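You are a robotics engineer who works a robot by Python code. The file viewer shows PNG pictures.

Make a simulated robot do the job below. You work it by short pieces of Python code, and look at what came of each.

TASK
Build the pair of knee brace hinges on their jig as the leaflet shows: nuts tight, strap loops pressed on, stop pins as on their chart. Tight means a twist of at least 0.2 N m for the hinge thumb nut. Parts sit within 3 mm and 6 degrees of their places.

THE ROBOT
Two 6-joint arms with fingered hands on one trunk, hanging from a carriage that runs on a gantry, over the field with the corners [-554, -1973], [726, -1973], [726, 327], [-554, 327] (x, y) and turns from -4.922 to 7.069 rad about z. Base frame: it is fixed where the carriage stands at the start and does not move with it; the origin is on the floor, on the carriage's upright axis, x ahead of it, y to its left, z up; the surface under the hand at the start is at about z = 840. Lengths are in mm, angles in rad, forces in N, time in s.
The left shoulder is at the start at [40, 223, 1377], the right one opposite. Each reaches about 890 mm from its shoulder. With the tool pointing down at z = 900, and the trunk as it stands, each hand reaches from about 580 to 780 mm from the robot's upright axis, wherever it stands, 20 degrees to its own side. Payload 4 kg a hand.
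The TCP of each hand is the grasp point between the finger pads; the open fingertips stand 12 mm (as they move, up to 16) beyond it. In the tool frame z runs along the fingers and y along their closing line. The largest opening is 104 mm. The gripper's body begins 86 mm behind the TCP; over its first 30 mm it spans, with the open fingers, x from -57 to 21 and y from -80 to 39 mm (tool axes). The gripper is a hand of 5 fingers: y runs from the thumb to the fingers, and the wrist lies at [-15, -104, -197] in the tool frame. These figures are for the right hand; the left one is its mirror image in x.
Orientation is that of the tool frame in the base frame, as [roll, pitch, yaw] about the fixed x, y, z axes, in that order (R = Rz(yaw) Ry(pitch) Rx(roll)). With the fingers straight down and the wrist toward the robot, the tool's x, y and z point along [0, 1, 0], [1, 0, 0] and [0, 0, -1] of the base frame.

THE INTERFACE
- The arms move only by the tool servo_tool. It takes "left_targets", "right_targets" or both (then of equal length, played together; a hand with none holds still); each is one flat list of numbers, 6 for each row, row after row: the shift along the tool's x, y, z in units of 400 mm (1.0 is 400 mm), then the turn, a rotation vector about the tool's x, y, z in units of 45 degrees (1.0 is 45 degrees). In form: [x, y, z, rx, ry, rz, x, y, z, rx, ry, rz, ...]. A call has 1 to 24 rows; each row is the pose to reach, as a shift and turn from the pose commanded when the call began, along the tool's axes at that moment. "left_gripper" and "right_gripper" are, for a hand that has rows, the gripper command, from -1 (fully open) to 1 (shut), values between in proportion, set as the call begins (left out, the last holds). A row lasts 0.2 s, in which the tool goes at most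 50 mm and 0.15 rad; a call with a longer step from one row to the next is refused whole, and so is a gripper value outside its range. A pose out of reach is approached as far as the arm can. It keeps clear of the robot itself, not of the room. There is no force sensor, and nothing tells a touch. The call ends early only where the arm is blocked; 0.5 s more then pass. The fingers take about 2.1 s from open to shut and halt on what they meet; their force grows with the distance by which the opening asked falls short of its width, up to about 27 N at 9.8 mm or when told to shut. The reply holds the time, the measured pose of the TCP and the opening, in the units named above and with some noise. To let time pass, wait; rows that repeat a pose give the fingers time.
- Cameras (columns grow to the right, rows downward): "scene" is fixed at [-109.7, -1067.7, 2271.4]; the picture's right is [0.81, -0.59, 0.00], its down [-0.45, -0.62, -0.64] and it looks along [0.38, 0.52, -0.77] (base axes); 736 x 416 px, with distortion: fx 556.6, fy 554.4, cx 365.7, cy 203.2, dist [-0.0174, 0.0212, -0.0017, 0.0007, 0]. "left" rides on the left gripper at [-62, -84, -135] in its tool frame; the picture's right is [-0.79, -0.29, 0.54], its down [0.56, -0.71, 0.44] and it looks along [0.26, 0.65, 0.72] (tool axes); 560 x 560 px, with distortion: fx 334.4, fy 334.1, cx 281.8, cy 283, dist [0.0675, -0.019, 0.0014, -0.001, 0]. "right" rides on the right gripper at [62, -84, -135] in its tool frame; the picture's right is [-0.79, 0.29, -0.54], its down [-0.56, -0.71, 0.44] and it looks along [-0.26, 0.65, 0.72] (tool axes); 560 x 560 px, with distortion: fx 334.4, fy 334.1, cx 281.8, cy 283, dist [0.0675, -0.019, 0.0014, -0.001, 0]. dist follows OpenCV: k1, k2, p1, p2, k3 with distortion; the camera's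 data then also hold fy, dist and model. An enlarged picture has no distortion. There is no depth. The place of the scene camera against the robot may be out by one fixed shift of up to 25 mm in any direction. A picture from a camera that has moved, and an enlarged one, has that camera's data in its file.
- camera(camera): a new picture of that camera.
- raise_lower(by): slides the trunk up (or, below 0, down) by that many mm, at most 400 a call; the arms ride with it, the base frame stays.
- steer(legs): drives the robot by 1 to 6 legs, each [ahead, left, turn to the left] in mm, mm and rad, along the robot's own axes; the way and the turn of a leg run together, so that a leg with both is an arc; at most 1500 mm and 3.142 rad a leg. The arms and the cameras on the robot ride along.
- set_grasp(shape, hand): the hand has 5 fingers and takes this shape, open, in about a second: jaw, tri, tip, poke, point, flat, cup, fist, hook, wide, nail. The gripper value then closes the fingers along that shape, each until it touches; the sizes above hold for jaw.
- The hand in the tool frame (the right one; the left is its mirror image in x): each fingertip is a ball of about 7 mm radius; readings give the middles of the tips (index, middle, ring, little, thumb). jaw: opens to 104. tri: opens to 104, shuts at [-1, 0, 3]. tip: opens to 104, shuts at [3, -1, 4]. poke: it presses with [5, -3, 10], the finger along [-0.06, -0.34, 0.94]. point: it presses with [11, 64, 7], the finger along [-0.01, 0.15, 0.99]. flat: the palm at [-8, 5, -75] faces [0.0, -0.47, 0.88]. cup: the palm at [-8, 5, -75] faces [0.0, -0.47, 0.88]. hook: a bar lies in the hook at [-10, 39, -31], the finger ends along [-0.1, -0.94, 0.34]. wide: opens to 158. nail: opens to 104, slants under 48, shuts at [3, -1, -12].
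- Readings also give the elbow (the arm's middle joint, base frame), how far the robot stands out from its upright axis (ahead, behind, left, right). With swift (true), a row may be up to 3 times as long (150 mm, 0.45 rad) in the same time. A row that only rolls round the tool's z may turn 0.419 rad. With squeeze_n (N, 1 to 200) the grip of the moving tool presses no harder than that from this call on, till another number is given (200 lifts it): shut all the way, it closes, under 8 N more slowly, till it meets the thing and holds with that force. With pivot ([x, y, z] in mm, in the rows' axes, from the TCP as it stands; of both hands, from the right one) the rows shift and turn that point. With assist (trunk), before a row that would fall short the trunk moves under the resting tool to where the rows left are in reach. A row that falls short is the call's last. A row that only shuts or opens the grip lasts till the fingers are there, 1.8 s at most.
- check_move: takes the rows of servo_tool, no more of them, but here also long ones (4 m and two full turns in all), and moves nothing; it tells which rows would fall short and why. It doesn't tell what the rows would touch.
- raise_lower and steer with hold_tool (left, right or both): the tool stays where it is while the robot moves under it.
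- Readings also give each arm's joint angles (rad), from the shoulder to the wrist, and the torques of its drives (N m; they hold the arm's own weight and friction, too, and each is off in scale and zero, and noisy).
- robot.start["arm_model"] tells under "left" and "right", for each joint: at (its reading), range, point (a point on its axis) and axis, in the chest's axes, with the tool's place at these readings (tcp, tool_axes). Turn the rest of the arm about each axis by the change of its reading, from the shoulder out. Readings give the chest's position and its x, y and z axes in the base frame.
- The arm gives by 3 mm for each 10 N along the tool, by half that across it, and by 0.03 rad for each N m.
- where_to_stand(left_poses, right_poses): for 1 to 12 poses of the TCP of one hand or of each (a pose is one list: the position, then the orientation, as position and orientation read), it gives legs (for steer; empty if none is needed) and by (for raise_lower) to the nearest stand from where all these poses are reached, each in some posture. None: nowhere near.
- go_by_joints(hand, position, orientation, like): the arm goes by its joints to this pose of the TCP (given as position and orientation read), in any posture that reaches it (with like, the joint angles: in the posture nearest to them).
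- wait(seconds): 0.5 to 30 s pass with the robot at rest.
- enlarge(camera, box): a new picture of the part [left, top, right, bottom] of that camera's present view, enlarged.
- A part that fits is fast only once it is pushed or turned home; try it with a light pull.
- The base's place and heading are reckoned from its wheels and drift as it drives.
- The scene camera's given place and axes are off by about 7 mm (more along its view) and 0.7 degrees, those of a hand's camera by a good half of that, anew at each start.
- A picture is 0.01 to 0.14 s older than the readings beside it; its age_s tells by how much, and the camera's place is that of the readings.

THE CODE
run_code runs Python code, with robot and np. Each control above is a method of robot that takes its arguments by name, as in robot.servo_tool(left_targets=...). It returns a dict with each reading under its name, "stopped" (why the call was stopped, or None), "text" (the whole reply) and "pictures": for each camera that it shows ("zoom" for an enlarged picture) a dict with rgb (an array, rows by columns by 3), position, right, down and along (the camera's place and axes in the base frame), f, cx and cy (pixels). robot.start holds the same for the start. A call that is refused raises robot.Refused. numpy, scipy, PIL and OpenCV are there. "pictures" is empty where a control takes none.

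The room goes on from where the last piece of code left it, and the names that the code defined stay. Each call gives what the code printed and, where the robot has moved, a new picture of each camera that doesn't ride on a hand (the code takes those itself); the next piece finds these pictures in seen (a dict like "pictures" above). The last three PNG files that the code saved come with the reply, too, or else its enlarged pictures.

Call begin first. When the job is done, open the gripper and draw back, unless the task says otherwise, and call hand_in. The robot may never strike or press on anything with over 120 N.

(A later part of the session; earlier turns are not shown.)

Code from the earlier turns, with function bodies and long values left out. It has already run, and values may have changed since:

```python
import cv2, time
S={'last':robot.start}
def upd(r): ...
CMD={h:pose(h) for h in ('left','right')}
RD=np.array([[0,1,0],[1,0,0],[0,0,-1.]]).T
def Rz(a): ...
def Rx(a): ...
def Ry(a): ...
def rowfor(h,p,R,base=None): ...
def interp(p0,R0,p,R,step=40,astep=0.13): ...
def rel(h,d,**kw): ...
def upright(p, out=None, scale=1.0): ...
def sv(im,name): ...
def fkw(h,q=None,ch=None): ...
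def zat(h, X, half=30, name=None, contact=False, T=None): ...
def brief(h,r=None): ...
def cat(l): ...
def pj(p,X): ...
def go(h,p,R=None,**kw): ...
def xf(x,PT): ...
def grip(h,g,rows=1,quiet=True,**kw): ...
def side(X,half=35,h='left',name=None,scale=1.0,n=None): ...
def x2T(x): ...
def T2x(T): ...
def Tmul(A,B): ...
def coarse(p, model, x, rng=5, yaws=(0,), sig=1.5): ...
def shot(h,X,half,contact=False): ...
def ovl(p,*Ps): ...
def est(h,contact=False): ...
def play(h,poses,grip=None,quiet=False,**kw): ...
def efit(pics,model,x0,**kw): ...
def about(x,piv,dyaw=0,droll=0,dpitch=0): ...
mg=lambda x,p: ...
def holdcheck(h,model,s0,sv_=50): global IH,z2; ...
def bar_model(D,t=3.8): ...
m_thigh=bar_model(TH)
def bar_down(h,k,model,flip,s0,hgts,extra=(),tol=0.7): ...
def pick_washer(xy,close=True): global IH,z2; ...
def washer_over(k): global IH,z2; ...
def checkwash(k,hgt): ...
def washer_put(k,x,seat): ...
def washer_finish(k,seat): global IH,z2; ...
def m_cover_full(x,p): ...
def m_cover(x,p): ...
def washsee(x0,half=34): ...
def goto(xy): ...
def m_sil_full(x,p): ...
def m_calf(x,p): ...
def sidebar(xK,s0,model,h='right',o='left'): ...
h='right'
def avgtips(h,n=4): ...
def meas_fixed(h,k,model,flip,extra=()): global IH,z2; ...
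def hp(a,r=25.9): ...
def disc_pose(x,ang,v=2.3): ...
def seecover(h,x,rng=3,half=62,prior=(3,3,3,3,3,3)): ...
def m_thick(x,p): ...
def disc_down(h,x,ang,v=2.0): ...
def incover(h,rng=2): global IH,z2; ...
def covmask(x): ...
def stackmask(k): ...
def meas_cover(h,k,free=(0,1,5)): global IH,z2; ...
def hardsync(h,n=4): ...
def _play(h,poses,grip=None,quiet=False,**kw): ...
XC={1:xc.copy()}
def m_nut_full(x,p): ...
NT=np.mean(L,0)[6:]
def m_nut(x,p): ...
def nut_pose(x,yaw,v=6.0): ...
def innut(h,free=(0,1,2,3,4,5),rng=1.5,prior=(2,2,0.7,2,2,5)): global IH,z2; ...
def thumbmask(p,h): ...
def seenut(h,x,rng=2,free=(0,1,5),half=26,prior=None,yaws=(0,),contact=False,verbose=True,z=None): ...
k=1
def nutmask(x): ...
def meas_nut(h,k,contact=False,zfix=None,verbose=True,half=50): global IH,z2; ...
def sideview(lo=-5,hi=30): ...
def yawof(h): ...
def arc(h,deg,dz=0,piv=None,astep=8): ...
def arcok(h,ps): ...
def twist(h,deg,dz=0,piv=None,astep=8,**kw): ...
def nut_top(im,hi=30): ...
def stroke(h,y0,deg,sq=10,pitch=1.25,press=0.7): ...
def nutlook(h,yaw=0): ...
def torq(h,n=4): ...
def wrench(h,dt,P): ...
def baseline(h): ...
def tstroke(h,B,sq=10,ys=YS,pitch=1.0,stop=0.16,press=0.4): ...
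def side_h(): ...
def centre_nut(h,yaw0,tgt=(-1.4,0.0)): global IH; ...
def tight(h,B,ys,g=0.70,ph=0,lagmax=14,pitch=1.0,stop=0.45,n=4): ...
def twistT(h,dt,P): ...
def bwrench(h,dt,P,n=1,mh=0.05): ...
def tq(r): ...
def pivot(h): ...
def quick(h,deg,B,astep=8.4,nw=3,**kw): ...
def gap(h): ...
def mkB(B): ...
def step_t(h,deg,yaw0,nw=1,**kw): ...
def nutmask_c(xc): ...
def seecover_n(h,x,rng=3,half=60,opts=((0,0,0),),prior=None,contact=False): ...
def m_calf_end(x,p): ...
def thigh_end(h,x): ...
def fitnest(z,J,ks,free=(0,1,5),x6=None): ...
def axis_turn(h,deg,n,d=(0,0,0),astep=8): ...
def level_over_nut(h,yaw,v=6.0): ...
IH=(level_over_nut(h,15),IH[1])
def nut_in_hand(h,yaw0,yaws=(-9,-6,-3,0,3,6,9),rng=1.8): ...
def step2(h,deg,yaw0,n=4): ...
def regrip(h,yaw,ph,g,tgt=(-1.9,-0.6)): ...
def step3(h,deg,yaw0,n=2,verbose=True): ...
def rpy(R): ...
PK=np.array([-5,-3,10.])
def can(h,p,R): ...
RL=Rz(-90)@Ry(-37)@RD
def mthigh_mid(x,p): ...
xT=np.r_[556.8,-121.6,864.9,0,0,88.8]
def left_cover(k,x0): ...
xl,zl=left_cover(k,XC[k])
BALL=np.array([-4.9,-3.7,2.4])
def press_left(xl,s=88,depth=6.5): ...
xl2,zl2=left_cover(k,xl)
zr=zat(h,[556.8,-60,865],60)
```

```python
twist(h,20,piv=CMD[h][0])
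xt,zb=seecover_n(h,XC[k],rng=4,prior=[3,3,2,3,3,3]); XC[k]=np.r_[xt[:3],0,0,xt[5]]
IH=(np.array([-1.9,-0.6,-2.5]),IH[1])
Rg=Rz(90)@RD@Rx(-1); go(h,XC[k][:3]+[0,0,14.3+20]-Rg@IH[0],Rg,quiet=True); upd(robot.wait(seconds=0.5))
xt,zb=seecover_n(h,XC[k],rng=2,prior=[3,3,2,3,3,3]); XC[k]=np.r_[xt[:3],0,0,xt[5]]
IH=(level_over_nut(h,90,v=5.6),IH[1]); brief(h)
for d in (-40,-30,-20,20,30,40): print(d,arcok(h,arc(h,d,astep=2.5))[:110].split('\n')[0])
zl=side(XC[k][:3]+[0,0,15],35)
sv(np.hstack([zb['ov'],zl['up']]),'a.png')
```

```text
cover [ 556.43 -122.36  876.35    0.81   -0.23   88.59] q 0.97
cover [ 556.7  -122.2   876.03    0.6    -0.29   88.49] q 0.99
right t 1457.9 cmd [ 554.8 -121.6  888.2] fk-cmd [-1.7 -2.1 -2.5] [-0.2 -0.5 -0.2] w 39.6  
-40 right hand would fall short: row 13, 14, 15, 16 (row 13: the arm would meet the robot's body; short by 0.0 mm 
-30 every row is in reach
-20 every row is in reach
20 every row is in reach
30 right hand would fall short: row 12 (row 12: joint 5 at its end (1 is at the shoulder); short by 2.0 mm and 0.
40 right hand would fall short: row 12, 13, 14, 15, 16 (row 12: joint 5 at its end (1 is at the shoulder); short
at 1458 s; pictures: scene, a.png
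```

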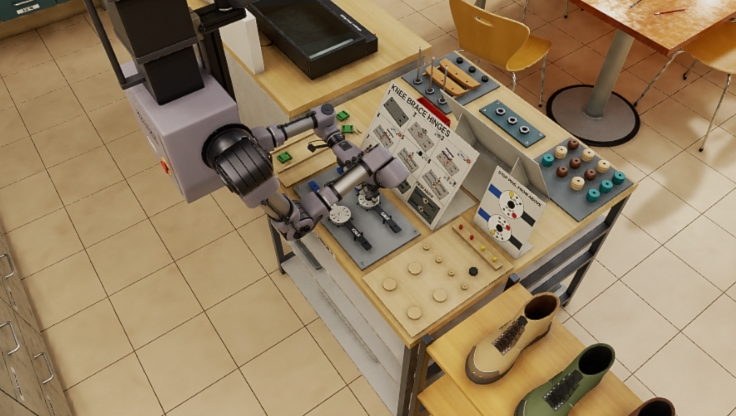

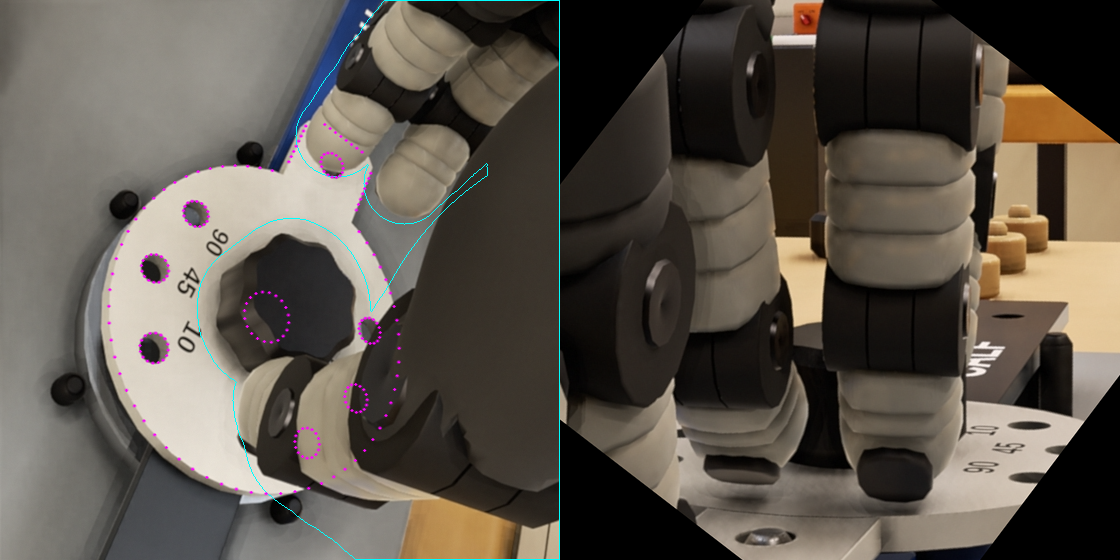

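```python
def baseline2(h,y0=110,y1=62,st=4):
    twist(h,y0+4-yawof(h),astep=6); B={}
    for y in np.arange(y0,y1-0.1,-st): twist(h,y-yawof(h)); B[float(y)]=torq(h,3)
    ys=sorted(B); A=np.array([B[y] for y in ys]); co=[np.polyfit(ys,A[:,j],3) for j in range(A.shape[1])]
    print('baseline residual',np.std(A-np.array([np.polyval(c,ys) for c in co]).T,0).round(3))
    return lambda y: np.array([np.polyval(c,y) for c in co])
Bf=baseline2(h)
def nut_in_hand(h,yaw0,yaws=(-9,-6,-3,0,3,6,9),rng=1.8):
    T=est(h); x0=T2x(Tmul(T,IH)); x0[3:5]=0; x0[5]=yaw0
    z=thumbmask(shot(h,x0[:3]-[0,0,4],26),h); best=None
    for dy in yaws:
        xx=x0+[0,0,0,0,0,dy]; xx=coarse(z,m_nut,xx,rng=rng) if rng else xx
        xx=efit([z],m_nut,xx,free=[0,1,5],search=(0.8,0.5,0.3),thr=2.0,verbose=False)
        if best is None or S['q']>best[0]: best=(S['q'],xx)
        if S['q']>0.82: break
    S['q'],xn=best; z['ov']=ovl(z,m_nut(xn,z)[0]); z['inh']=T[1].T@(xn[:3]-T[0]); return xn,z
twist(h,105-yawof(h),astep=6)
xn=centre_nut(h,40,tgt=(-1.9,-0.6)); print(xn,S['q'])
```

```text
baseline residual [0.11  0.082 0.064 0.1   0.017 0.026 0.009 0.002]
[ 558.279 -122.071  889.832    0.       0.      41.802] 0.8333333333333334
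at 1504 s; pictures: scene, 3102_zoom.png, 3105_zoom.png
```

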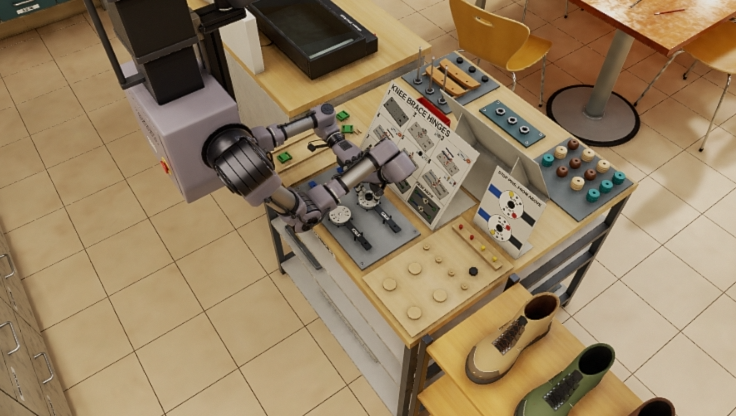

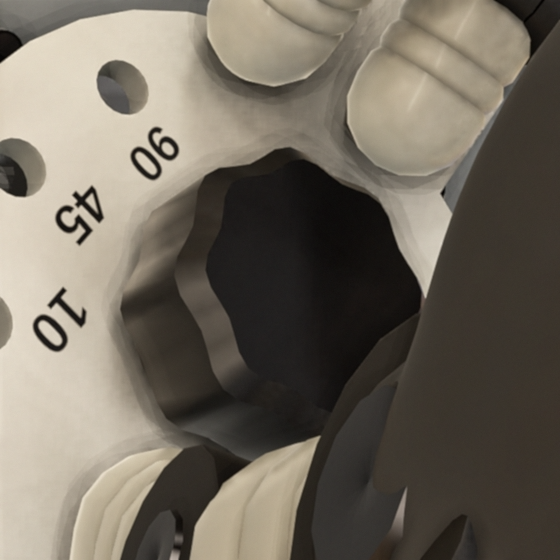

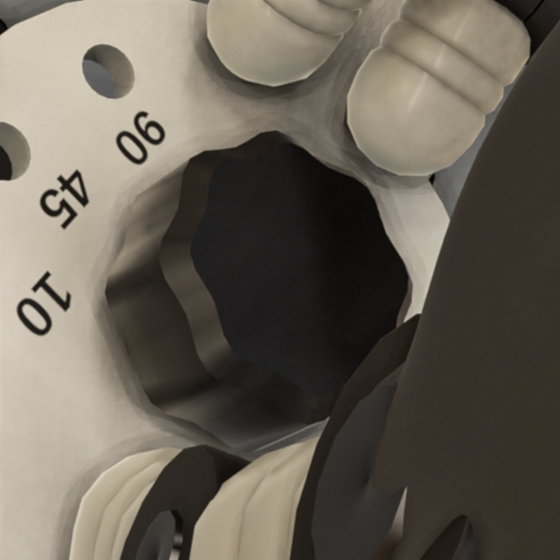

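```python
def run_tight(h,yaw,th,g,nmax=16,stop=0.33,step=2,ymin=62,tgt=(-1.9,-0.6)):
    xn=regrip(h,yaw,th,g,tgt); p0=xn[5]-yawof(h); G0=gap(h); Ms=[]; t0=xn[5]
    for i in range(nmax):
        if yawof(h)-step<ymin: break
        xn,z,m=step3(h,-step,xn[5],n=2); Ms.append(m)
        if xn[5]-yawof(h)-p0>10 or gap(h)<G0-2.5 or abs(z['inh'][0]-tgt[0])>2.5 or np.mean(Ms[-3:])<-stop: break
    print('nut turned',round(xn[5]-t0,1),'lag',round(xn[5]-yawof(h)-p0,1),np.array(S['last'][h+'_fingertips'])[[0,1,4]].tolist()); return xn,z,Ms
xn,z,Ms=run_tight(h,96,41.8,0.89)
zl=side(XC[k][:3]+[0,0,5],45)
sv(np.hstack([z['ov'],zl['up']]),'a.png'); brief('left')
```

```text
start 96.0 nut 40.7 [-3.2 -0.7 -2.1] q 0.92 G 14.9 w 12.9
94.0 Mz [-0.03, -0.1] F [3.4 0.7 0. ] nut 39.6 [-3.7 -1.1] q 0.86 G 12.7 w 12.9
92.0 Mz [-0.15, -0.14] F [ 4.3  0.3 -0.3] nut 39.0 [-3.9 -1.2] q 0.88 G 12.7 w 12.9
90.0 Mz [-0.17, -0.1] F [ 5.2  0.6 -1.8] nut 36.4 [-3.1 -0.4] q 0.62 G 12.3 w 12.5
nut turned -4.3 lag 1.7 [[6.6, 11.6, 4.2], [-10.5, 13.8, 4.2], [-1.2, -15.1, 2.9]]
left t 1515.3 cmd [563.3 -36.9 864.7] fk-cmd [1.6 1.1 6.1] [-0.4 -0.6 -0.3] w 0.0
at 1517 s; pictures: scene, a.png
```

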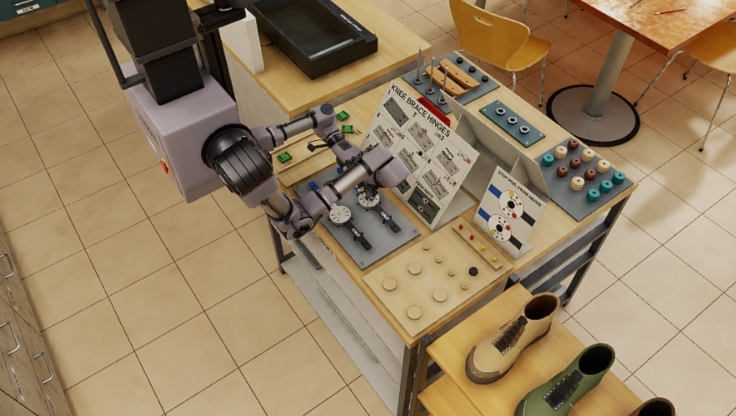

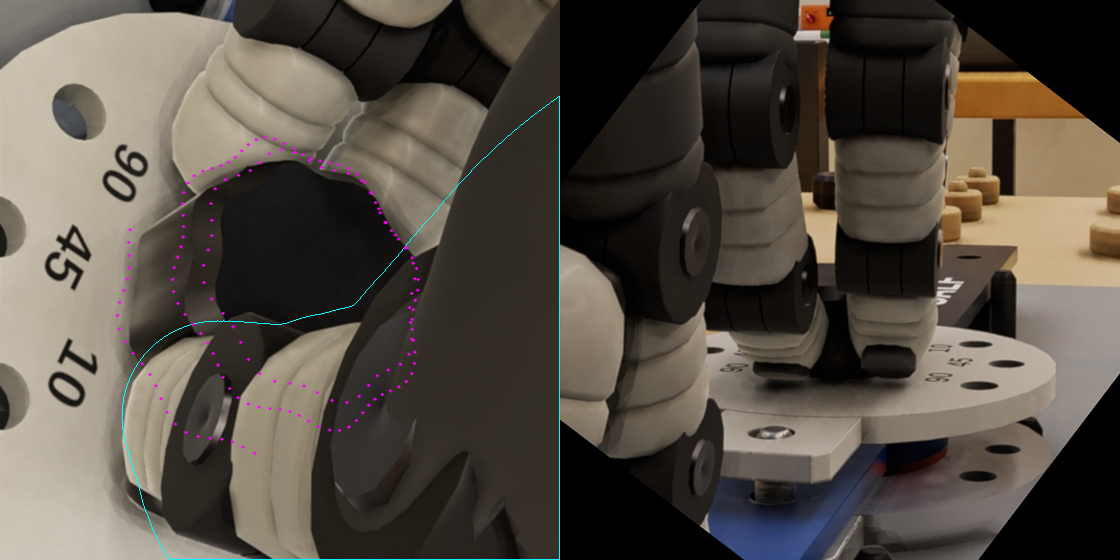

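```python
def cover_nut(h,th,contact=False):
    T=est(h,contact); x0=XC[k].copy(); x0[:2]=(T[0]+T[1]@IH[0])[:2]
    z=shot(h,x0[:3]+[0,0,6]+T[1]@[12,0,0],40,contact); zq=dict(z); zq['mask']=z['mask'].copy()
    for P in nutmask_c(x0): cv2.fillConvexPoly(zq['mask'],cv2.convexHull(pj(z,P).astype(np.int32)),0)
    xc=efit([zq],m_cover,coarse(zq,m_cover,x0,rng=3),search=(1.2,0.6,0.3),prior=[4,4,2,2,2,2],verbose=False); qc=S['q']
    x1=T2x(Tmul(x2T(xc),(np.array([0,0,14.0]),np.eye(3)))); best=None
    for dy in (0,-5,5,-10,10):
        xx=about(x1,np.zeros(3),th+dy-x1[5],0,0)
        xx=efit([z],m_nut,xx,free=[0,1,5],search=(1.0,0.5,0.3),thr=2.0,prior=[0.25,0.25,1,1,1,20],verbose=False)
        if best is None or S['q']>best[0]+0.03: best=(S['q'],xx)
    z['ov']=ovl(zq,m_nut(best[1],z)[0],m_cover(xc,z)[0]); z['inh']=T[1].T@(x1[:3]-T[0]); z['xc']=xc; z['q']=(round(qc,2),round(best[0],2))
    return best[1],z
def step4(h,deg,th,n=2):
    r=play(h,arc(h,deg,0,None,8.4),quiet=True); L=[tq(r)]
    for i in range(n-1): L.append(tq(upd(robot.wait(seconds=0.5))))
    b=Bf(yawof(h)); Ws=[bwrench(h,l-b,pivot(h))[0] for l in L]
    xn,z=cover_nut(h,th+deg*0.5)
    print(round(yawof(h),1),'Mz',[float(W[5].round(2)) for W in Ws],'F',np.mean(Ws,0)[:3].round(1),'nut',round(xn[5],1),'inh',z['inh'].round(1),'cov',z['xc'][3:].round(1),z['q'],'G',round(gap(h)-15.5,1),'w',r[h+'_width'],'L',round(fkw('left')[0][2]-CMD['left'][0][2],1))
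    return xn,z,np.mean([W[5] for W in Ws])
xn,z=cover_nut(h,38); print(xn,z['q'],z['inh'],z['xc'])
for i in range(6):
    xn,z,m=step4(h,-2,xn[5])
    if gap(h)-15.5<9.5 or np.abs(z['xc'][3:5]).max()>2.5 or m<-0.35: break
sv(z['ov'],'a.png')
```

```text
[ 560.522 -122.16   890.7     -0.007   -0.201   38.676] (np.float64(0.99), np.float64(0.92)) [-3.285 -1.268 -2.86 ] [ 559.662 -122.837  876.7     -0.007   -0.201   88.903]
88.0 Mz [-0.12, -0.02] F [ 4.9  0.7 -1. ] nut 37.2 inh [-3.8 -1.  -2.5] cov [ 0.1 -0.1 89. ] (np.float64(0.96), np.float64(0.9)) G 10.7 w 10.6 L 5.4
86.0 Mz [-0.05, -0.11] F [ 7.  -0.5 -2. ] nut 30.6 inh [-4.3 -0.9 -2.3] cov [ 0.6 -0.1 89.1] (np.float64(0.96), np.float64(0.94)) G 9.9 w 10.5 L 4.4
84.0 Mz [0.04, -0.0] F [ 5.4 -0.9 -1.7] nut 24.7 inh [-4.6 -1.2 -2.5] cov [ 0.2  0.1 89.1] (np.float64(0.98), np.float64(1.0)) G 9.8 w 10.0 L 6.3
82.0 Mz [-0.03, -0.01] F [ 8.2 -0.7 -3.4] nut 22.7 inh [-4.2 -1.5 -2.3] cov [ 0.5 -0.1 89.1] (np.float64(0.99), np.float64(0.95)) G 11.2 w 10.1 L 5.4
80.0 Mz [0.01, -0.0] F [ 6.8 -1.1 -2. ] nut 22.3 inh [-4.6 -1.4 -2.3] cov [ 0.7 -0.2 89.2] (np.float64(0.99), np.float64(0.9)) G 11.6 w 9.8 L 6.0
78.0 Mz [-0.03, -0.01] F [ 5.  -1.3 -1.6] nut 19.0 inh [-3.7 -1.8 -1.6] cov [ 0.5 -0.  89.2] (np.float64(0.92), np.float64(0.91)) G 11.3 w 9.0 L 5.0
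at 1532 s; pictures: scene, a.png
```

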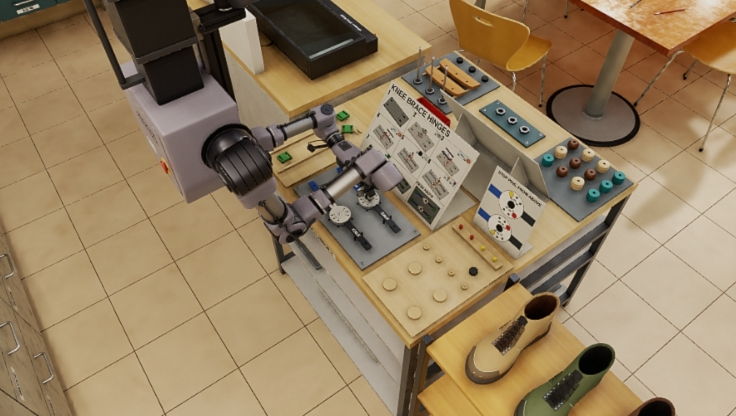

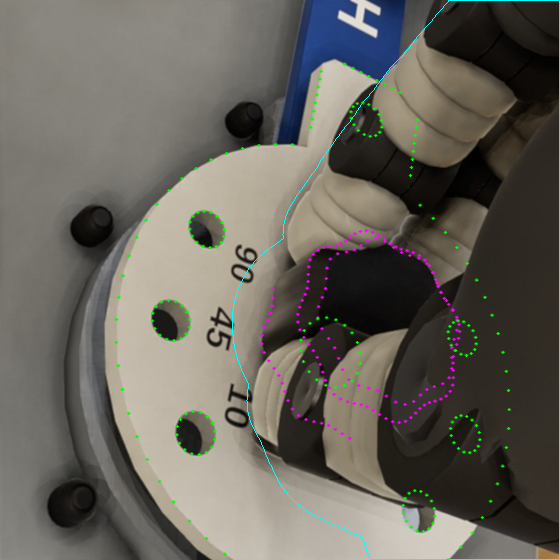

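```python
grip(h,0.6); grip(h,0.25)
xn,z=nut_in_hand(h,30,yaws=(0,5,10,-5,-10,15,-15,20)); print(xn,S['q'],z['inh'])
xn2,z2_=cover_nut(h,xn[5]); print(xn2,z2_['xc'],z2_['q'],z2_['inh'])
zl=side(XC[k][:3]+[0,0,5],45)
sv(np.hstack([z['ov'],z2_['ov'],zl['up']]),'a.png'); brief('left')
```

```text
[ 557.767 -123.204  889.914    0.       0.      18.36 ] 0.8275862068965517 [-1.525 -1.665 -2.119]
[ 557.997 -122.725  889.151    0.722   -0.065   18.745] [ 556.898 -123.425  875.152    0.722   -0.065   90.005] (np.float64(0.99), np.float64(0.8)) [-0.896 -2.053 -1.364]
left t 1538.8 cmd [563.3 -36.9 864.7] fk-cmd [1.6 0.4 4.8] [-0.6 -0.7 -0.3] w 0.0
at 1539 s; pictures: scene, a.png
```

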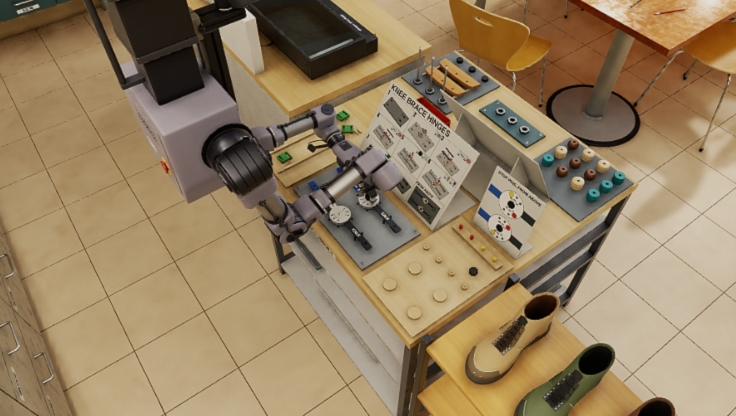

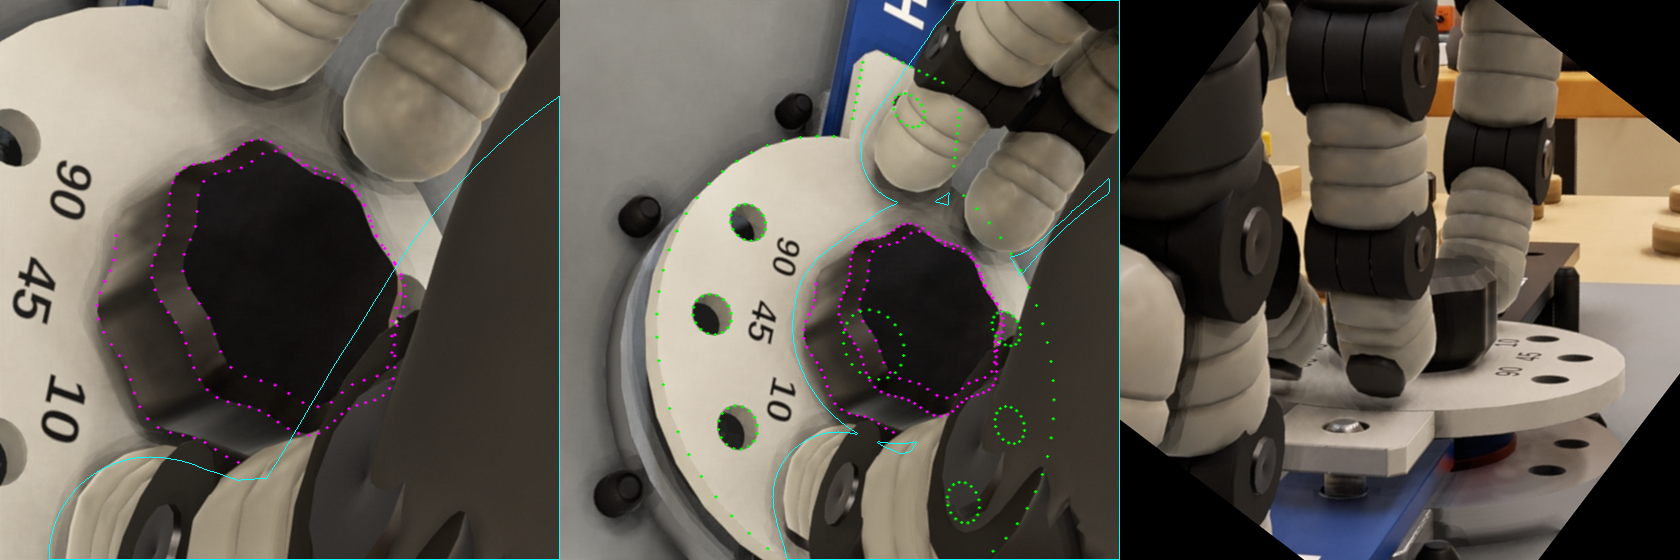

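```python
pN=CMD[h][0].copy()
rel(h,[0,0,40],quiet=True,step=10); upd(robot.wait(seconds=0.5))
def m_nut_low(x,p):
    R0,a,s,c_,H=NT; C,R=x2T(x[:6]); o=R.T@(p['position']-C); ao=np.arctan2(o[1],o[0])
    def ring(th,sc,z):
        r=(R0+a*np.cos(8*th))*sc; dr=-8*a*np.sin(8*th)*sc
        P=np.c_[r*np.cos(th),r*np.sin(th),0*th+z]; T=np.c_[dr*np.cos(th)-r*np.sin(th),dr*np.sin(th)+r*np.cos(th),0*th]
        return P,T/np.linalg.norm(T,axis=1)[:,None]
    return xf(x,cat([ring(np.linspace(0,2*np.pi,64,endpoint=False),s,0),ring(ao+np.radians(np.linspace(-60,60,24)),1,-c_),ring(ao+np.radians(np.linspace(-35,35,14)),s,-x[6])]))
def nut_height(th,x0):
    zl=shot('left',x0[:3]+[0,5,5],42,contact=True); zq=dict(zl); zq['mask']=zl['mask'].copy()
    for P in nutmask_c(x0): cv2.fillConvexPoly(zq['mask'],cv2.convexHull(pj(zl,P).astype(np.int32)),0)
    xc=efit([zq],m_cover,coarse(zq,m_cover,x0,rng=5),search=(2,1,0.6,0.4),prior=[5,5,3,1,1,2])
    x1=T2x(Tmul(x2T(xc),(np.array([0,0,14.0]),np.eye(3)))); x1=np.r_[about(x1,np.zeros(3),th-x1[5],0,0),14.0]
    xn=efit([zl],m_nut_low,x1,free=[0,2,5,6],search=(1,0.6,0.3),thr=2.0); print('top above cover',round(xn[2]-xc[2],2),'bottom ring above cover',round(xn[2]-xn[6]-xc[2],2))
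    return xc,xn,zl,ovl(zq,m_nut_low(xn,zl)[0],m_cover(xc,zl)[0])
xcl,xnl,zl,ov=nut_height(18.5,xl)
z3=zat('left',xcl[:3]+[-8,10,-2],22,contact=True)
sv(np.hstack([ov,upright(z3,out=560)]),'a.png')
```

```text
fit [ 555.52 -123.64  872.66    0.12    0.21   90.25] n 122 good 0.99 med 0.037
fit [ 555.93 -123.59  887.4     0.12    0.21   19.2    14.74] n 102 good 0.95 med 0.021
top above cover 14.74 bottom ring above cover 0.0
at 1541 s; pictures: scene, a.png
```

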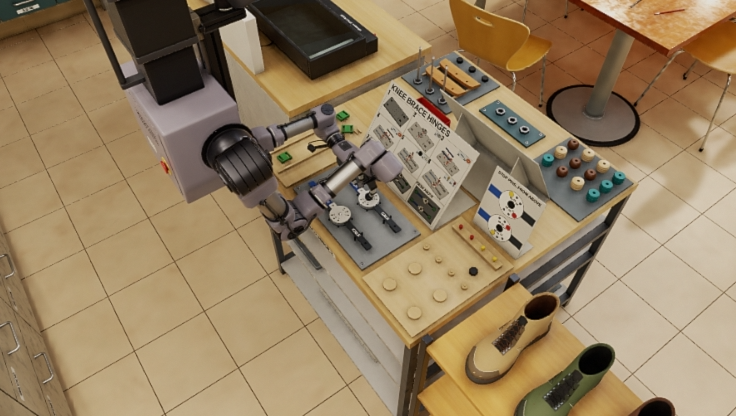

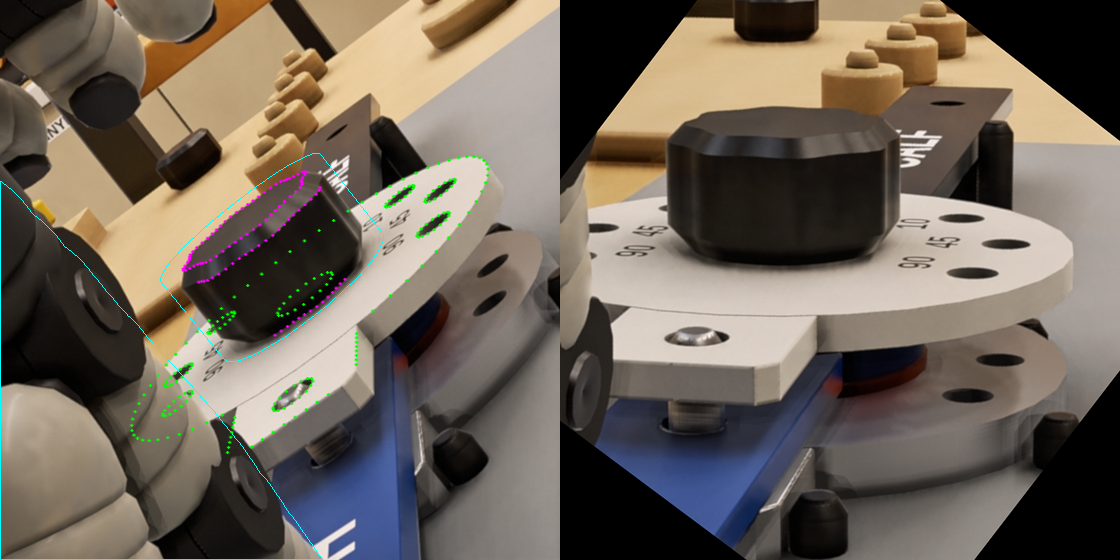

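```python
RAW=[]
def step4(h,deg,th,n=3):
    r=play(h,arc(h,deg,0,None,8.4),quiet=True); L=[tq(r)]
    for i in range(n-1): L.append(tq(upd(robot.wait(seconds=0.5))))
    b=Bf(yawof(h)); d=np.mean(L,0)-b; W=bwrench(h,d,pivot(h),n)[0]; Wf=wrench(h,d,pivot(h)); RAW.append((yawof(h),np.array(L)-b))
    xn,z=cover_nut(h,th+deg*0.5)
    print(round(yawof(h),1),'Mz',W[5].round(2),'free M',Wf[3:].round(2),'F',Wf[:3].round(1),'nut',round(xn[5],1),'inh',z['inh'].round(1),'cov',z['xc'][3:].round(1),'G',round(gap(h)-15.5,1),'w',r[h+'_width'])
    return xn,z,W[5]
def run_tight(h,yaw,th,g,nmax=16,stop=0.33,step=2,ymin=62,tgt=(-1.9,-0.6),dG=2.5):
    xn=regrip(h,yaw,th,g,tgt); p0=xn[5]-yawof(h); G0=gap(h); Ms=[]; t0=xn[5]
    for i in range(nmax):
        if yawof(h)-step<ymin: break
        xn,z,m=step4(h,-step,xn[5]); Ms.append(m)
        if xn[5]-yawof(h)-p0>12 or gap(h)<G0-dG or abs(z['inh'][0]-tgt[0])>3 or np.mean(Ms[-3:])<-stop or np.abs(z['xc'][3:5]).max()>2.5: break
    print('nut turned',round(xn[5]-t0,1),'lag',round(xn[5]-yawof(h)-p0,1),np.array(S['last'][h+'_fingertips'])[[0,1,4]].tolist()); return xn,z,Ms
rel(h,[0,0,-40],quiet=True,step=6)
xn,z,Ms=run_tight(h,108.5,18.5,0.77,tgt=(-1.4,-0.6))
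sv(z['ov'],'a.png')
```

```text
start 108.5 nut 18.4 [-1.7 -1.1 -2.1] q 0.85 G 15.9 w 15.4
106.5 Mz -0.06 free M [-0.02  0.12  0.01] F [ 1.5  0.1 -0.1] nut 17.8 inh [-1.1 -1.8 -2.3] cov [ 0.2  0.1 89.6] G 16.5 w 15.5
104.5 Mz -0.06 free M [-0.05  0.09 -0.  ] F [ 1.5 -0.4  0.2] nut 17.1 inh [-0.9 -2.1 -2.5] cov [ 0.2  0.3 89.4] G 16.1 w 15.5
102.5 Mz -0.06 free M [-0.11 -0.29 -0.19] F [-0.9 -0.4 -0.5] nut 16.0 inh [-0.5 -2.2 -2.7] cov [ 0.   0.2 89.4] G 16.7 w 15.1
100.5 Mz -0.05 free M [-0.14  0.13  0.03] F [ 0.1 -1.2  0.2] nut 15.8 inh [-0.6 -1.8 -2.5] cov [ 0.   0.2 89.1] G 17.9 w 16.0
98.5 Mz -0.03 free M [-0.02 -0.06 -0.06] F [-2.5 -0.8  0.6] nut 17.0 inh [ 0.4 -1.6 -2.3] cov [ 0.1  0.3 89.9] G 13.3 w 16.5
nut turned -1.3 lag 8.7 [[6.8, 13.3, 4.2], [-10.0, 13.0, 2.4], [0.4, -15.6, 3.3]]
at 1560 s; pictures: scene, a.png
```

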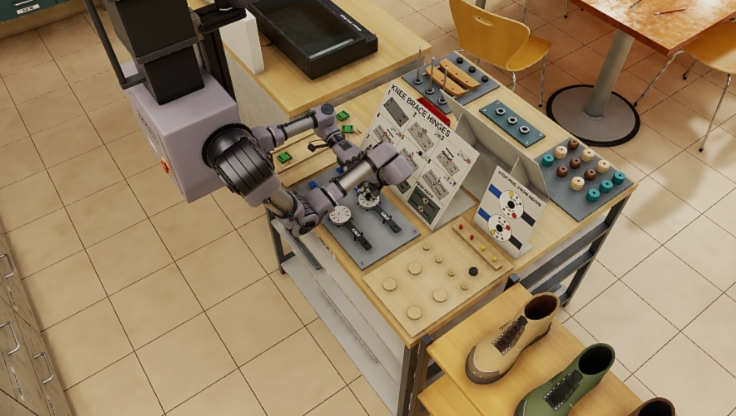

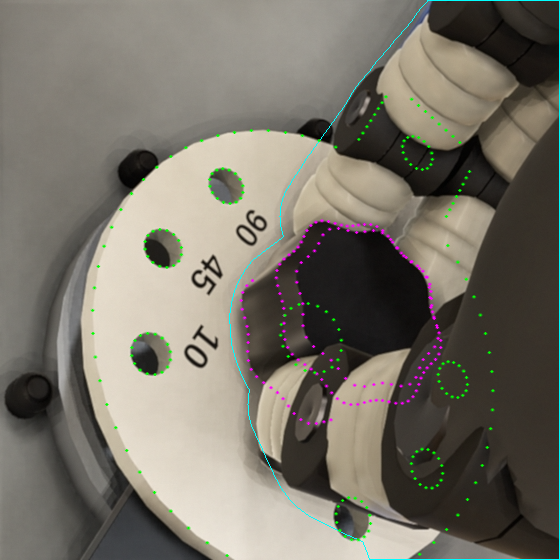

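```python
grip(h,0.25)
rel(h,[0,0,1.8],quiet=True); IH=(np.array([-2.0,-0.6,IH[0][2]+1.2]),IH[1])
xn,z=cover_nut(h,17); print(z['inh'],xn[5])
IH=(np.array([-2.0,-0.6,z['inh'][2]-0.7]),IH[1]); print(IH[0])
xn,z,Ms=run_tight(h,107,17,0.82,tgt=(-1.9,-0.6),step=1.5,nmax=12)
sv(z['ov'],'a.png')
```

```text
[-1.025 -1.187 -1.203] 17.746455540141834
[-2.    -0.6   -1.903]
start 107.0 nut 17.2 [-1.7 -0.5 -1.9] q 0.74 G 17.8 w 17.4
105.5 Mz -0.06 free M [-0.12  0.14  0.03] F [1.2 0.5 0.4] nut 16.4 inh [-1.1 -0.3 -0.9] cov [ 0.   0.3 89.5] G 17.9 w 17.2
104.0 Mz -0.08 free M [ 0.14 -0.19 -0.2 ] F [-0.4 -1.   0.8] nut 15.6 inh [-1.2 -0.2 -0.4] cov [ 0.4  0.2 89.2] G 17.1 w 17.2
102.5 Mz -0.12 free M [ 0.01 -0.38 -0.31] F [-1.1 -0.8 -0.4] nut 14.6 inh [-1.2 -0.4 -0.6] cov [ 0.5  0.2 89.3] G 15.3 w 17.2
101.0 Mz -0.15 free M [-0.01  0.13 -0.08] F [ 1.  -1.3  0.8] nut 13.6 inh [-1.4 -0.7 -0.5] cov [ 0.5  0.3 88.8] G 15.4 w 17.3
99.5 Mz -0.11 free M [ 0.14 -0.04 -0.15] F [-0.5 -1.7  1.1] nut 12.1 inh [-1.6 -0.7 -0.4] cov [ 0.3  0.1 88.6] G 15.4 w 17.6
98.0 Mz -0.11 free M [ 0.08 -0.29 -0.27] F [-2.1 -2.5  1.3] nut 11.2 inh [-1.8 -0.5 -0.2] cov [ 0.4  0.2 88.3] G 15.4 w 17.5
96.5 Mz -0.1 free M [-0.1  -0.14 -0.16] F [-1.1 -1.9  0.6] nut 10.0 inh [-1.8 -0.5 -0.3] cov [ 0.3  0.3 88.3] G 15.4 w 17.7
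95.0 Mz -0.1 free M [-0.01 -0.06 -0.13] F [ 0.7 -1.5 -1.7] nut 8.4 inh [-1.5 -0.9 -0.9] cov [ 0.1 -0.1 88. ] G 16.3 w 17.5
93.5 Mz -0.08 free M [ 0.2   0.03 -0.08] F [ 1.4 -3.9 -0.3] nut 6.7 inh [-1.3 -0.7 -0.6] cov [ 0.2  0.  88.1] G 16.3 w 17.4
92.0 Mz -0.07 free M [ 0.19 -0.06 -0.11] F [-1.5 -2.7  0.4] nut 5.2 inh [-1.4 -0.9 -0.5] cov [ 0.2  0.1 88.2] G 17.3 w 17.5
90.5 Mz -0.08 free M [ 0.1  -0.07 -0.12] F [-2.1 -1.6 -1.1] nut 1.8 inh [-1.4 -0.6 -0.6] cov [ 0.3 -0.  88.4] G 17.3 w 17.5
89.0 Mz -0.04 free M [ 0.04 -0.02 -0.05] F [-1.1 -2.3  0.6] nut 1.1 inh [-1.6 -0.1 -0.5] cov [ 0.2  0.1 88.4] G 17.3 w 18.1
nut turned -16.1 lag 1.9 [[7.6, 15.7, 2.5], [-9.7, 16.0, 3.5], [-0.3, -17.0, 3.0]]
at 1601 s; pictures: scene, a.png
```

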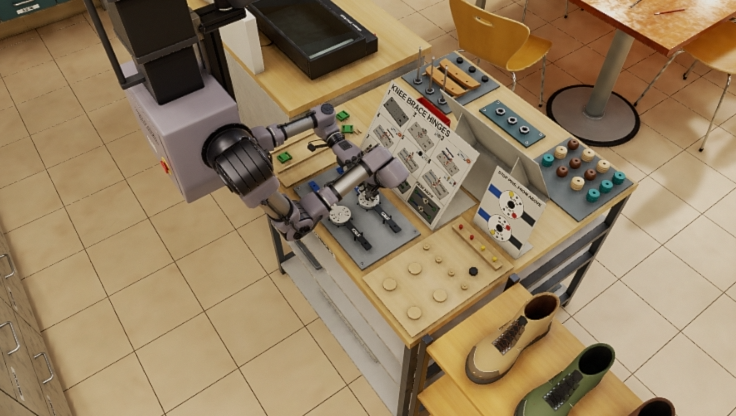

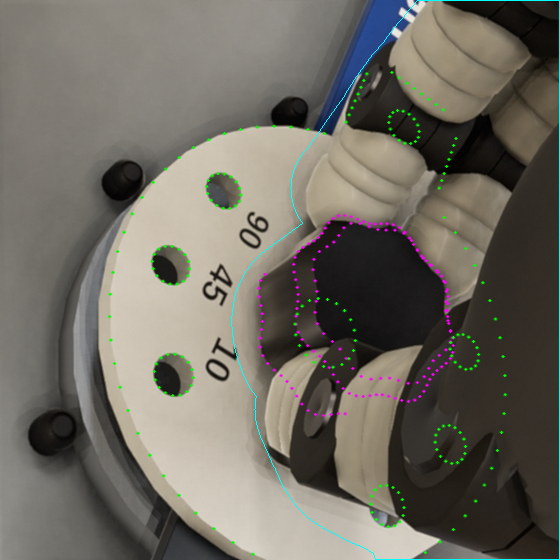

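```python
p0=17.2-107; Ms=[]
while yawof(h)-2.5>=62:
    xn,z,m=step4(h,-2.5,xn[5]-1); Ms.append(m)
    if xn[5]-yawof(h)-p0>10 or gap(h)-15.5<13 or np.mean(Ms[-3:])<-0.33: break
print('lag',xn[5]-yawof(h)-p0); sv(z['ov'],'a.png')
```

```text
86.5 Mz -0.11 free M [ 0.16  0.11 -0.06] F [-0.  -2.5 -0.3] nut -0.7 inh [-1.6  0.  -0.5] cov [ 0.1 -0.1 88.1] G 17.5 w 18.1
84.0 Mz -0.07 free M [0.17 0.18 0.04] F [ 1.9 -1.6 -0.8] nut -4.3 inh [-1.4  0.1 -0.2] cov [ 0.5 -0.1 88. ] G 17.9 w 18.1
81.5 Mz -0.05 free M [0.22 0.08 0.  ] F [ 0.1 -2.5  0.4] nut -6.9 inh [-1.4  0.1 -0.1] cov [ 0.5  0.1 87.6] G 17.9 w 18.2
79.0 Mz -0.11 free M [ 0.28 -0.08 -0.13] F [ 0.7 -1.6 -0.5] nut -9.3 inh [-1.4  0.2 -0.2] cov [ 0.6  0.  88.2] G 17.9 w 18.2
76.5 Mz -0.02 free M [0.05 0.05 0.01] F [ 1.5 -1.4 -0.2] nut -10.8 inh [-1.5  0.2 -0. ] cov [ 0.4 -0.2 88.1] G 17.6 w 17.7
74.0 Mz -0.05 free M [0.31 0.19 0.08] F [ 2.4 -1.2 -1.9] nut -13.9 inh [-0.9  0.  -0.2] cov [ 0.5 -0.1 87.9] G 16.7 w 18.0
71.5 Mz -0.09 free M [0.04 0.2  0.02] F [1.8 0.1 0.1] nut -16.0 inh [-0.6 -0.1  0. ] cov [ 0.6 -0.1 88.2] G 17.1 w 17.5
69.0 Mz -0.05 free M [0.17 0.18 0.07] F [ 2.4 -0.9 -0.7] nut -16.7 inh [-0.6  0.  -0.2] cov [ 0.6  0.  88.1] G 17.2 w 18.3
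66.5 Mz -0.1 free M [ 0.12  0.14 -0.01] F [0.1 1.  0.8] nut -17.0 inh [-0.7 -0.  -0.1] cov [ 0.6  0.1 88.1] G 18.2 w 18.2
64.0 Mz -0.06 free M [0.1  0.15 0.04] F [-0.1  0.8  1. ] nut -18.1 inh [ 0.2 -0.  -0.1] cov [ 0.6  0.1 87.8] G 16.4 w 18.2
lag 7.675147047364803
at 1622 s; pictures: scene, a.png
```

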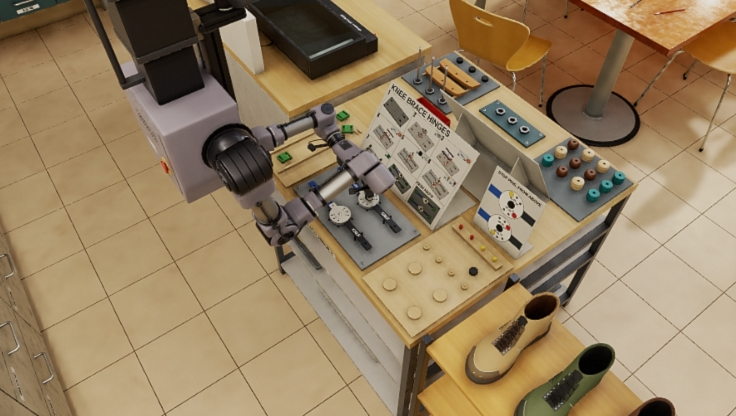

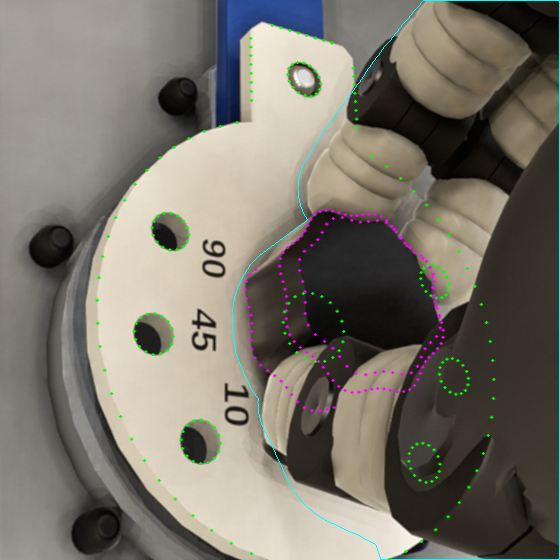

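```python
grip(h,0.25)
xn,z=nut_in_hand(h,-18,yaws=(0,5,-5,10,-10)); print(xn,S['q']); TH=xn[5]%45
rel(h,[0,0,35],quiet=True,step=10)
upd(robot.set_grasp(shape='tip',hand='right'))
for g in (0.25,0.6,0.25):
    r=grip(h,g); print(g,r['right_width'],np.array(r['right_fingertips']).tolist())
xcl,xnl,zl,ov=nut_height(TH,xcl)
sv(ov,'a.png')
```

```text
[ 557.373 -123.739  891.469    0.       0.     -18.48 ] 0.6311475409836066
STOPPED/SHORT None
time: 1628.5
left_position: [565.3, -35.4, 871.0]
left_orientation: [2.49, -0.012, -0.006]
left_width: 0.0
left_shape: poke
left_fingertips: [[-5.2, -1.6, 2.9], [10.3, -4.2, -47.0], [26.8, -7.8, -55.5], [41.9, -10.2, -62.5], [-6.3, -4.1, -40.8]]
left_joint angles: [0.307, -0.138, 0.0, 1.236, 1.168, -1.527, -1.595]
left_joint torques: [7.52, -2.16, -0.26, 3.64, -0.87, 0.08, -0.17]
left_elbow: [272.3, 166.8, 1059.5]
right_position: [554.5, -123.2, 912.1]
right_orientation: [3.122, 0.008, 2.689]
ri
Traceback (most recent call last):
  File "code3", line 49, in rel
    def rel(h,d,**kw): return move(h,CMD[h][0]+np.array(d,float),**kw)
                              ~~~~^^^^^^^^^^^^^^^^^^^^^^^^^^^^^^^^^^^^
  File "code3", line 48, in move
    return play(h,interp(p0,R0,p,R,step,astep),grip,**kw)
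  File "code69", line 5, in play
    r=_play(h,poses,grip,quiet,**kw)
  File "code167", line 17, in _play
    print('STOPPED/SHORT',r['stopped']); print(r['text'][:500]); hardsync(h,2); raise RuntimeError('short')
                                                                                ^^^^^^^^^^^^^^^^^^^^^^^^^^^
RuntimeError: short
at 1630 s; pictures: scene, 3314_zoom.png
```

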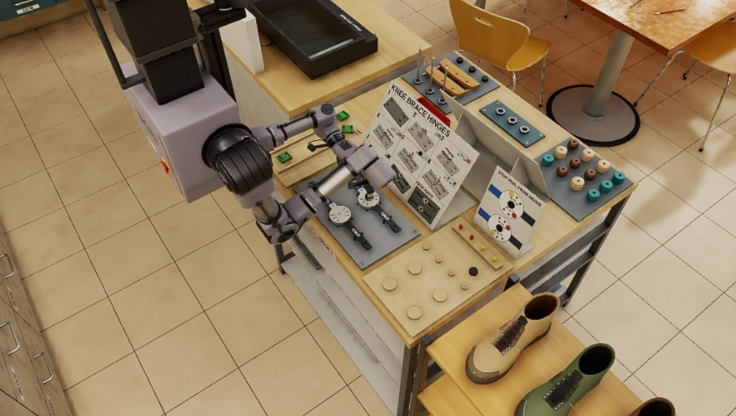

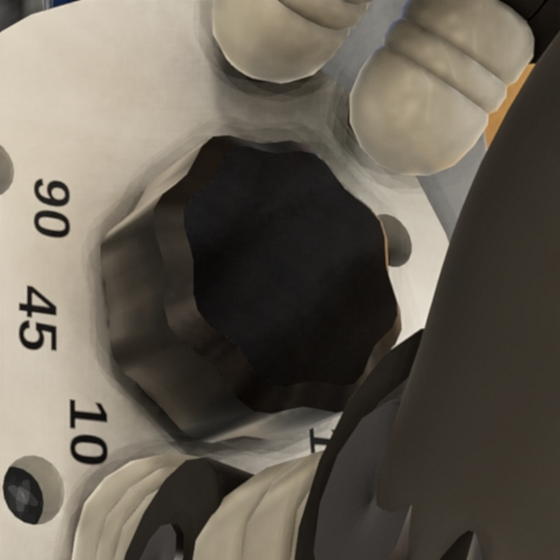

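```python
twist(h,90-yawof(h),piv=CMD[h][0]); rel(h,[0,0,12],quiet=True)
upd(robot.set_grasp(shape='tip',hand='right'))
for g in (0.25,0.6,0.25):
    r=grip(h,g); print(g,r['right_width'],np.array(r['right_fingertips']).tolist())
xcl,xnl,zl,ov=nut_height(TH,xcl)
xt,zb=seecover_n(h,XC[k],rng=4,prior=[4,4,3,3,3,3]); XC[k]=np.r_[xt[:3],0,0,xt[5]]
sv(np.hstack([ov,zb['ov']]),'a.png'); brief('left')
```

```text
0.25 40.0 [[7.5, 25.9, 3.8], [-10.6, -4.0, -46.9], [-26.3, -6.7, -54.3], [-41.9, -9.4, -62.1], [0.0, -28.3, 2.3]]
0.6 22.0 [[7.1, 16.9, 4.2], [-10.6, -4.0, -46.9], [-26.3, -6.7, -54.3], [-41.9, -9.4, -62.1], [0.7, -18.6, 2.9]]
0.25 40.0 [[7.8, 25.9, 3.8], [-10.6, -4.0, -46.9], [-26.3, -6.7, -54.3], [-41.9, -9.4, -62.1], [0.3, -28.3, 2.0]]
fit [ 555.92 -123.25  872.97    0.08    0.18   88.47] n 106 good 0.99 med 0.041
fit [ 556.14 -123.21  887.85    0.08    0.18   28.65   14.65] n 102 good 0.95 med 0.035
top above cover 14.88 bottom ring above cover 0.24
cover [ 556.03 -122.86  873.81    0.16   -0.09   88.76] q 0.99
left t 1643.5 cmd [563.3 -36.9 864.7] fk-cmd [ 1.2 -0.9  4.9] [-0.7 -0.6 -0.3] w 0.0
at 1644 s; pictures: scene, a.png
```

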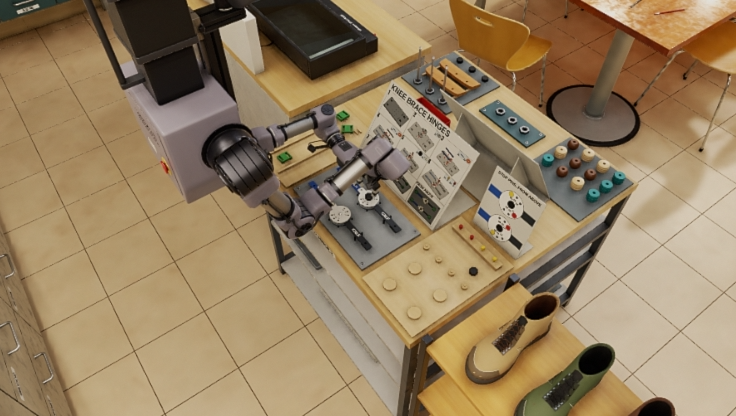

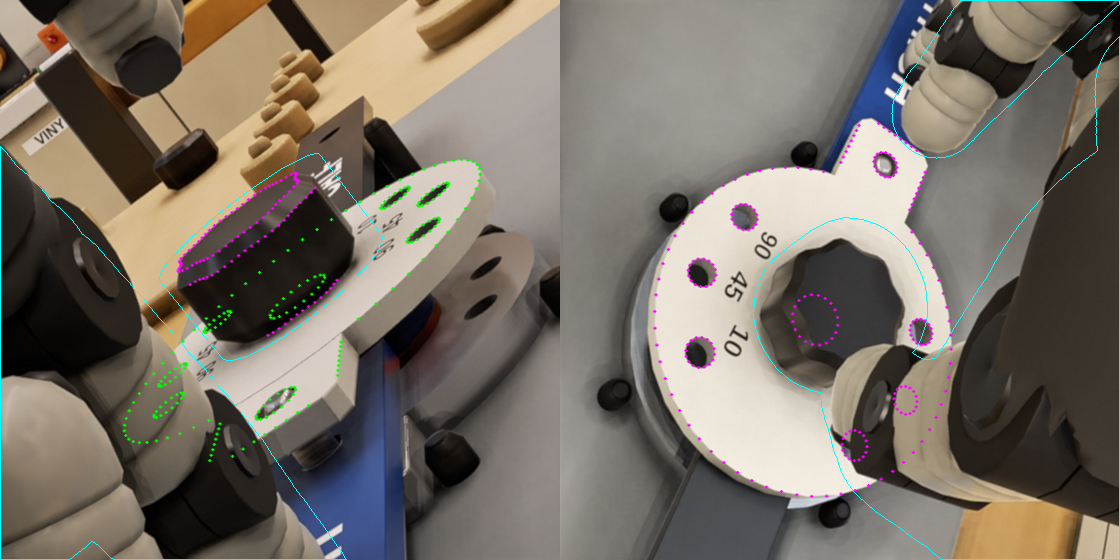

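```python
def gap(h):
    t=np.array(S['last'][h+'_fingertips']); return round(((t[0,1]+t[1,1])/2 if S['last'][h+'_shape']=='tri' else t[0,1])-t[4,1],1)
IH=(np.array([3.8,-0.8,-1.3]),IH[1])
Rg=Rz(92)@RD@Rx(-1.5); top=XC[k][:3]+[0,0,14.7]
go(h,top+[0,0,15]-Rg@IH[0],Rg,quiet=True); go(h,top-Rg@IH[0],Rg,quiet=True,step=5); upd(robot.wait(seconds=0.5))
xn,z=cover_nut(h,TH); print(z['inh'],xn[5])
xn,z,Ms=run_tight(h,88,TH,0.80,tgt=(3.8,-0.8),step=1.5,nmax=14,dG=4.5)
sv(z['ov'],'a.png')
```

```text
[ 4.398 -2.515 -0.242] 27.464404410229996
start 88.0 nut 25.1 [ 3.2 -0.2 -1.3] q 0.95 G 18.4 w 18.9
86.5 Mz -0.16 free M [0.06 0.32 0.01] F [ 1.2 -1.3  1.4] nut 22.3 inh [ 4.3 -0.8 -1.3] cov [-0.1 -0.  88. ] G 18.6 w 18.9
85.0 Mz -0.12 free M [ 0.26  0.05 -0.1 ] F [ 0.2 -1.4  1.3] nut 18.8 inh [ 4.6 -0.9 -1.2] cov [ 0.1  0.1 87.7] G 18.8 w 18.5
83.5 Mz -0.15 free M [ 0.1   0.21 -0.04] F [ 0.3 -2.3  2.9] nut 16.9 inh [ 4.6 -0.8 -0.9] cov [-0.1 -0.1 88. ] G 18.8 w 18.5
82.0 Mz -0.17 free M [ 0.39  0.26 -0.03] F [ 0.5 -3.6  1.3] nut 14.9 inh [ 4.7 -0.5 -1. ] cov [-0.1 -0.1 87.9] G 17.8 w 18.5
80.5 Mz -0.14 free M [ 0.33  0.13 -0.06] F [ 1.  -2.3  0.4] nut 13.4 inh [ 4.9 -0.6 -1.1] cov [ 0.   0.1 88. ] G 17.8 w 18.4
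79.0 Mz -0.11 free M [0.27 0.26 0.03] F [ 1.6 -1.7  0.7] nut 11.9 inh [ 4.8 -0.7 -1.1] cov [-0.  -0.  87.9] G 16.9 w 18.4
77.5 Mz -0.14 free M [ 0.55 -0.15 -0.2 ] F [-0.2 -2.2  1. ] nut 10.7 inh [ 4.7 -0.8 -1.1] cov [ 0.1  0.2 88. ] G 18.9 w 18.4
76.0 Mz -0.12 free M [ 0.03  0.21 -0.  ] F [ 2.3 -0.4  0.4] nut 9.6 inh [ 4.7 -1.  -1.3] cov [ 0.1  0.2 87.9] G 19.7 w 18.5
74.5 Mz -0.13 free M [0.38 0.31 0.06] F [ 1.9 -2.6  0.5] nut 8.2 inh [ 4.6 -0.9 -1.1] cov [-0.1  0.  88. ] G 17.4 w 17.9
73.0 Mz -0.13 free M [ 0.26  0.1  -0.05] F [ 2.  -1.5  0.3] nut 7.2 inh [ 4.6 -0.9 -1.1] cov [ 0.2  0.  88.2] G 17.4 w 17.9
71.5 Mz -0.08 free M [0.5  0.37 0.16] F [ 1.3 -4.2  2.4] nut 5.6 inh [ 4.6 -0.7 -0.8] cov [ 0.1  0.1 88. ] G 18.2 w 18.5
70.0 Mz -0.14 free M [0.16 0.36 0.06] F [ 1.2 -3.2  0.8] nut 3.4 inh [ 4.8 -0.7 -0.9] cov [ 0.  -0.1 87.9] G 18.2 w 18.5
68.5 Mz -0.15 free M [0.51 0.33 0.09] F [ 1.7 -4.3  0.4] nut 2.5 inh [ 4.6 -0.5 -0.9] cov [ 0.2  0.1 88. ] G 18.2 w 18.3
67.0 Mz -0.13 free M [0.33 0.26 0.05] F [ 1.4 -3.5  0.4] nut 1.4 inh [ 4.5 -0.6 -0.9] cov [ 0.2  0.2 87.8] G 18.6 w 18.4
nut turned -23.8 lag -2.8 [[7.3, 16.2, 3.7], [-10.1, -1.6, -59.1], [-0.4, -17.9, 2.1]]
at 1681 s; pictures: scene, a.png
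```

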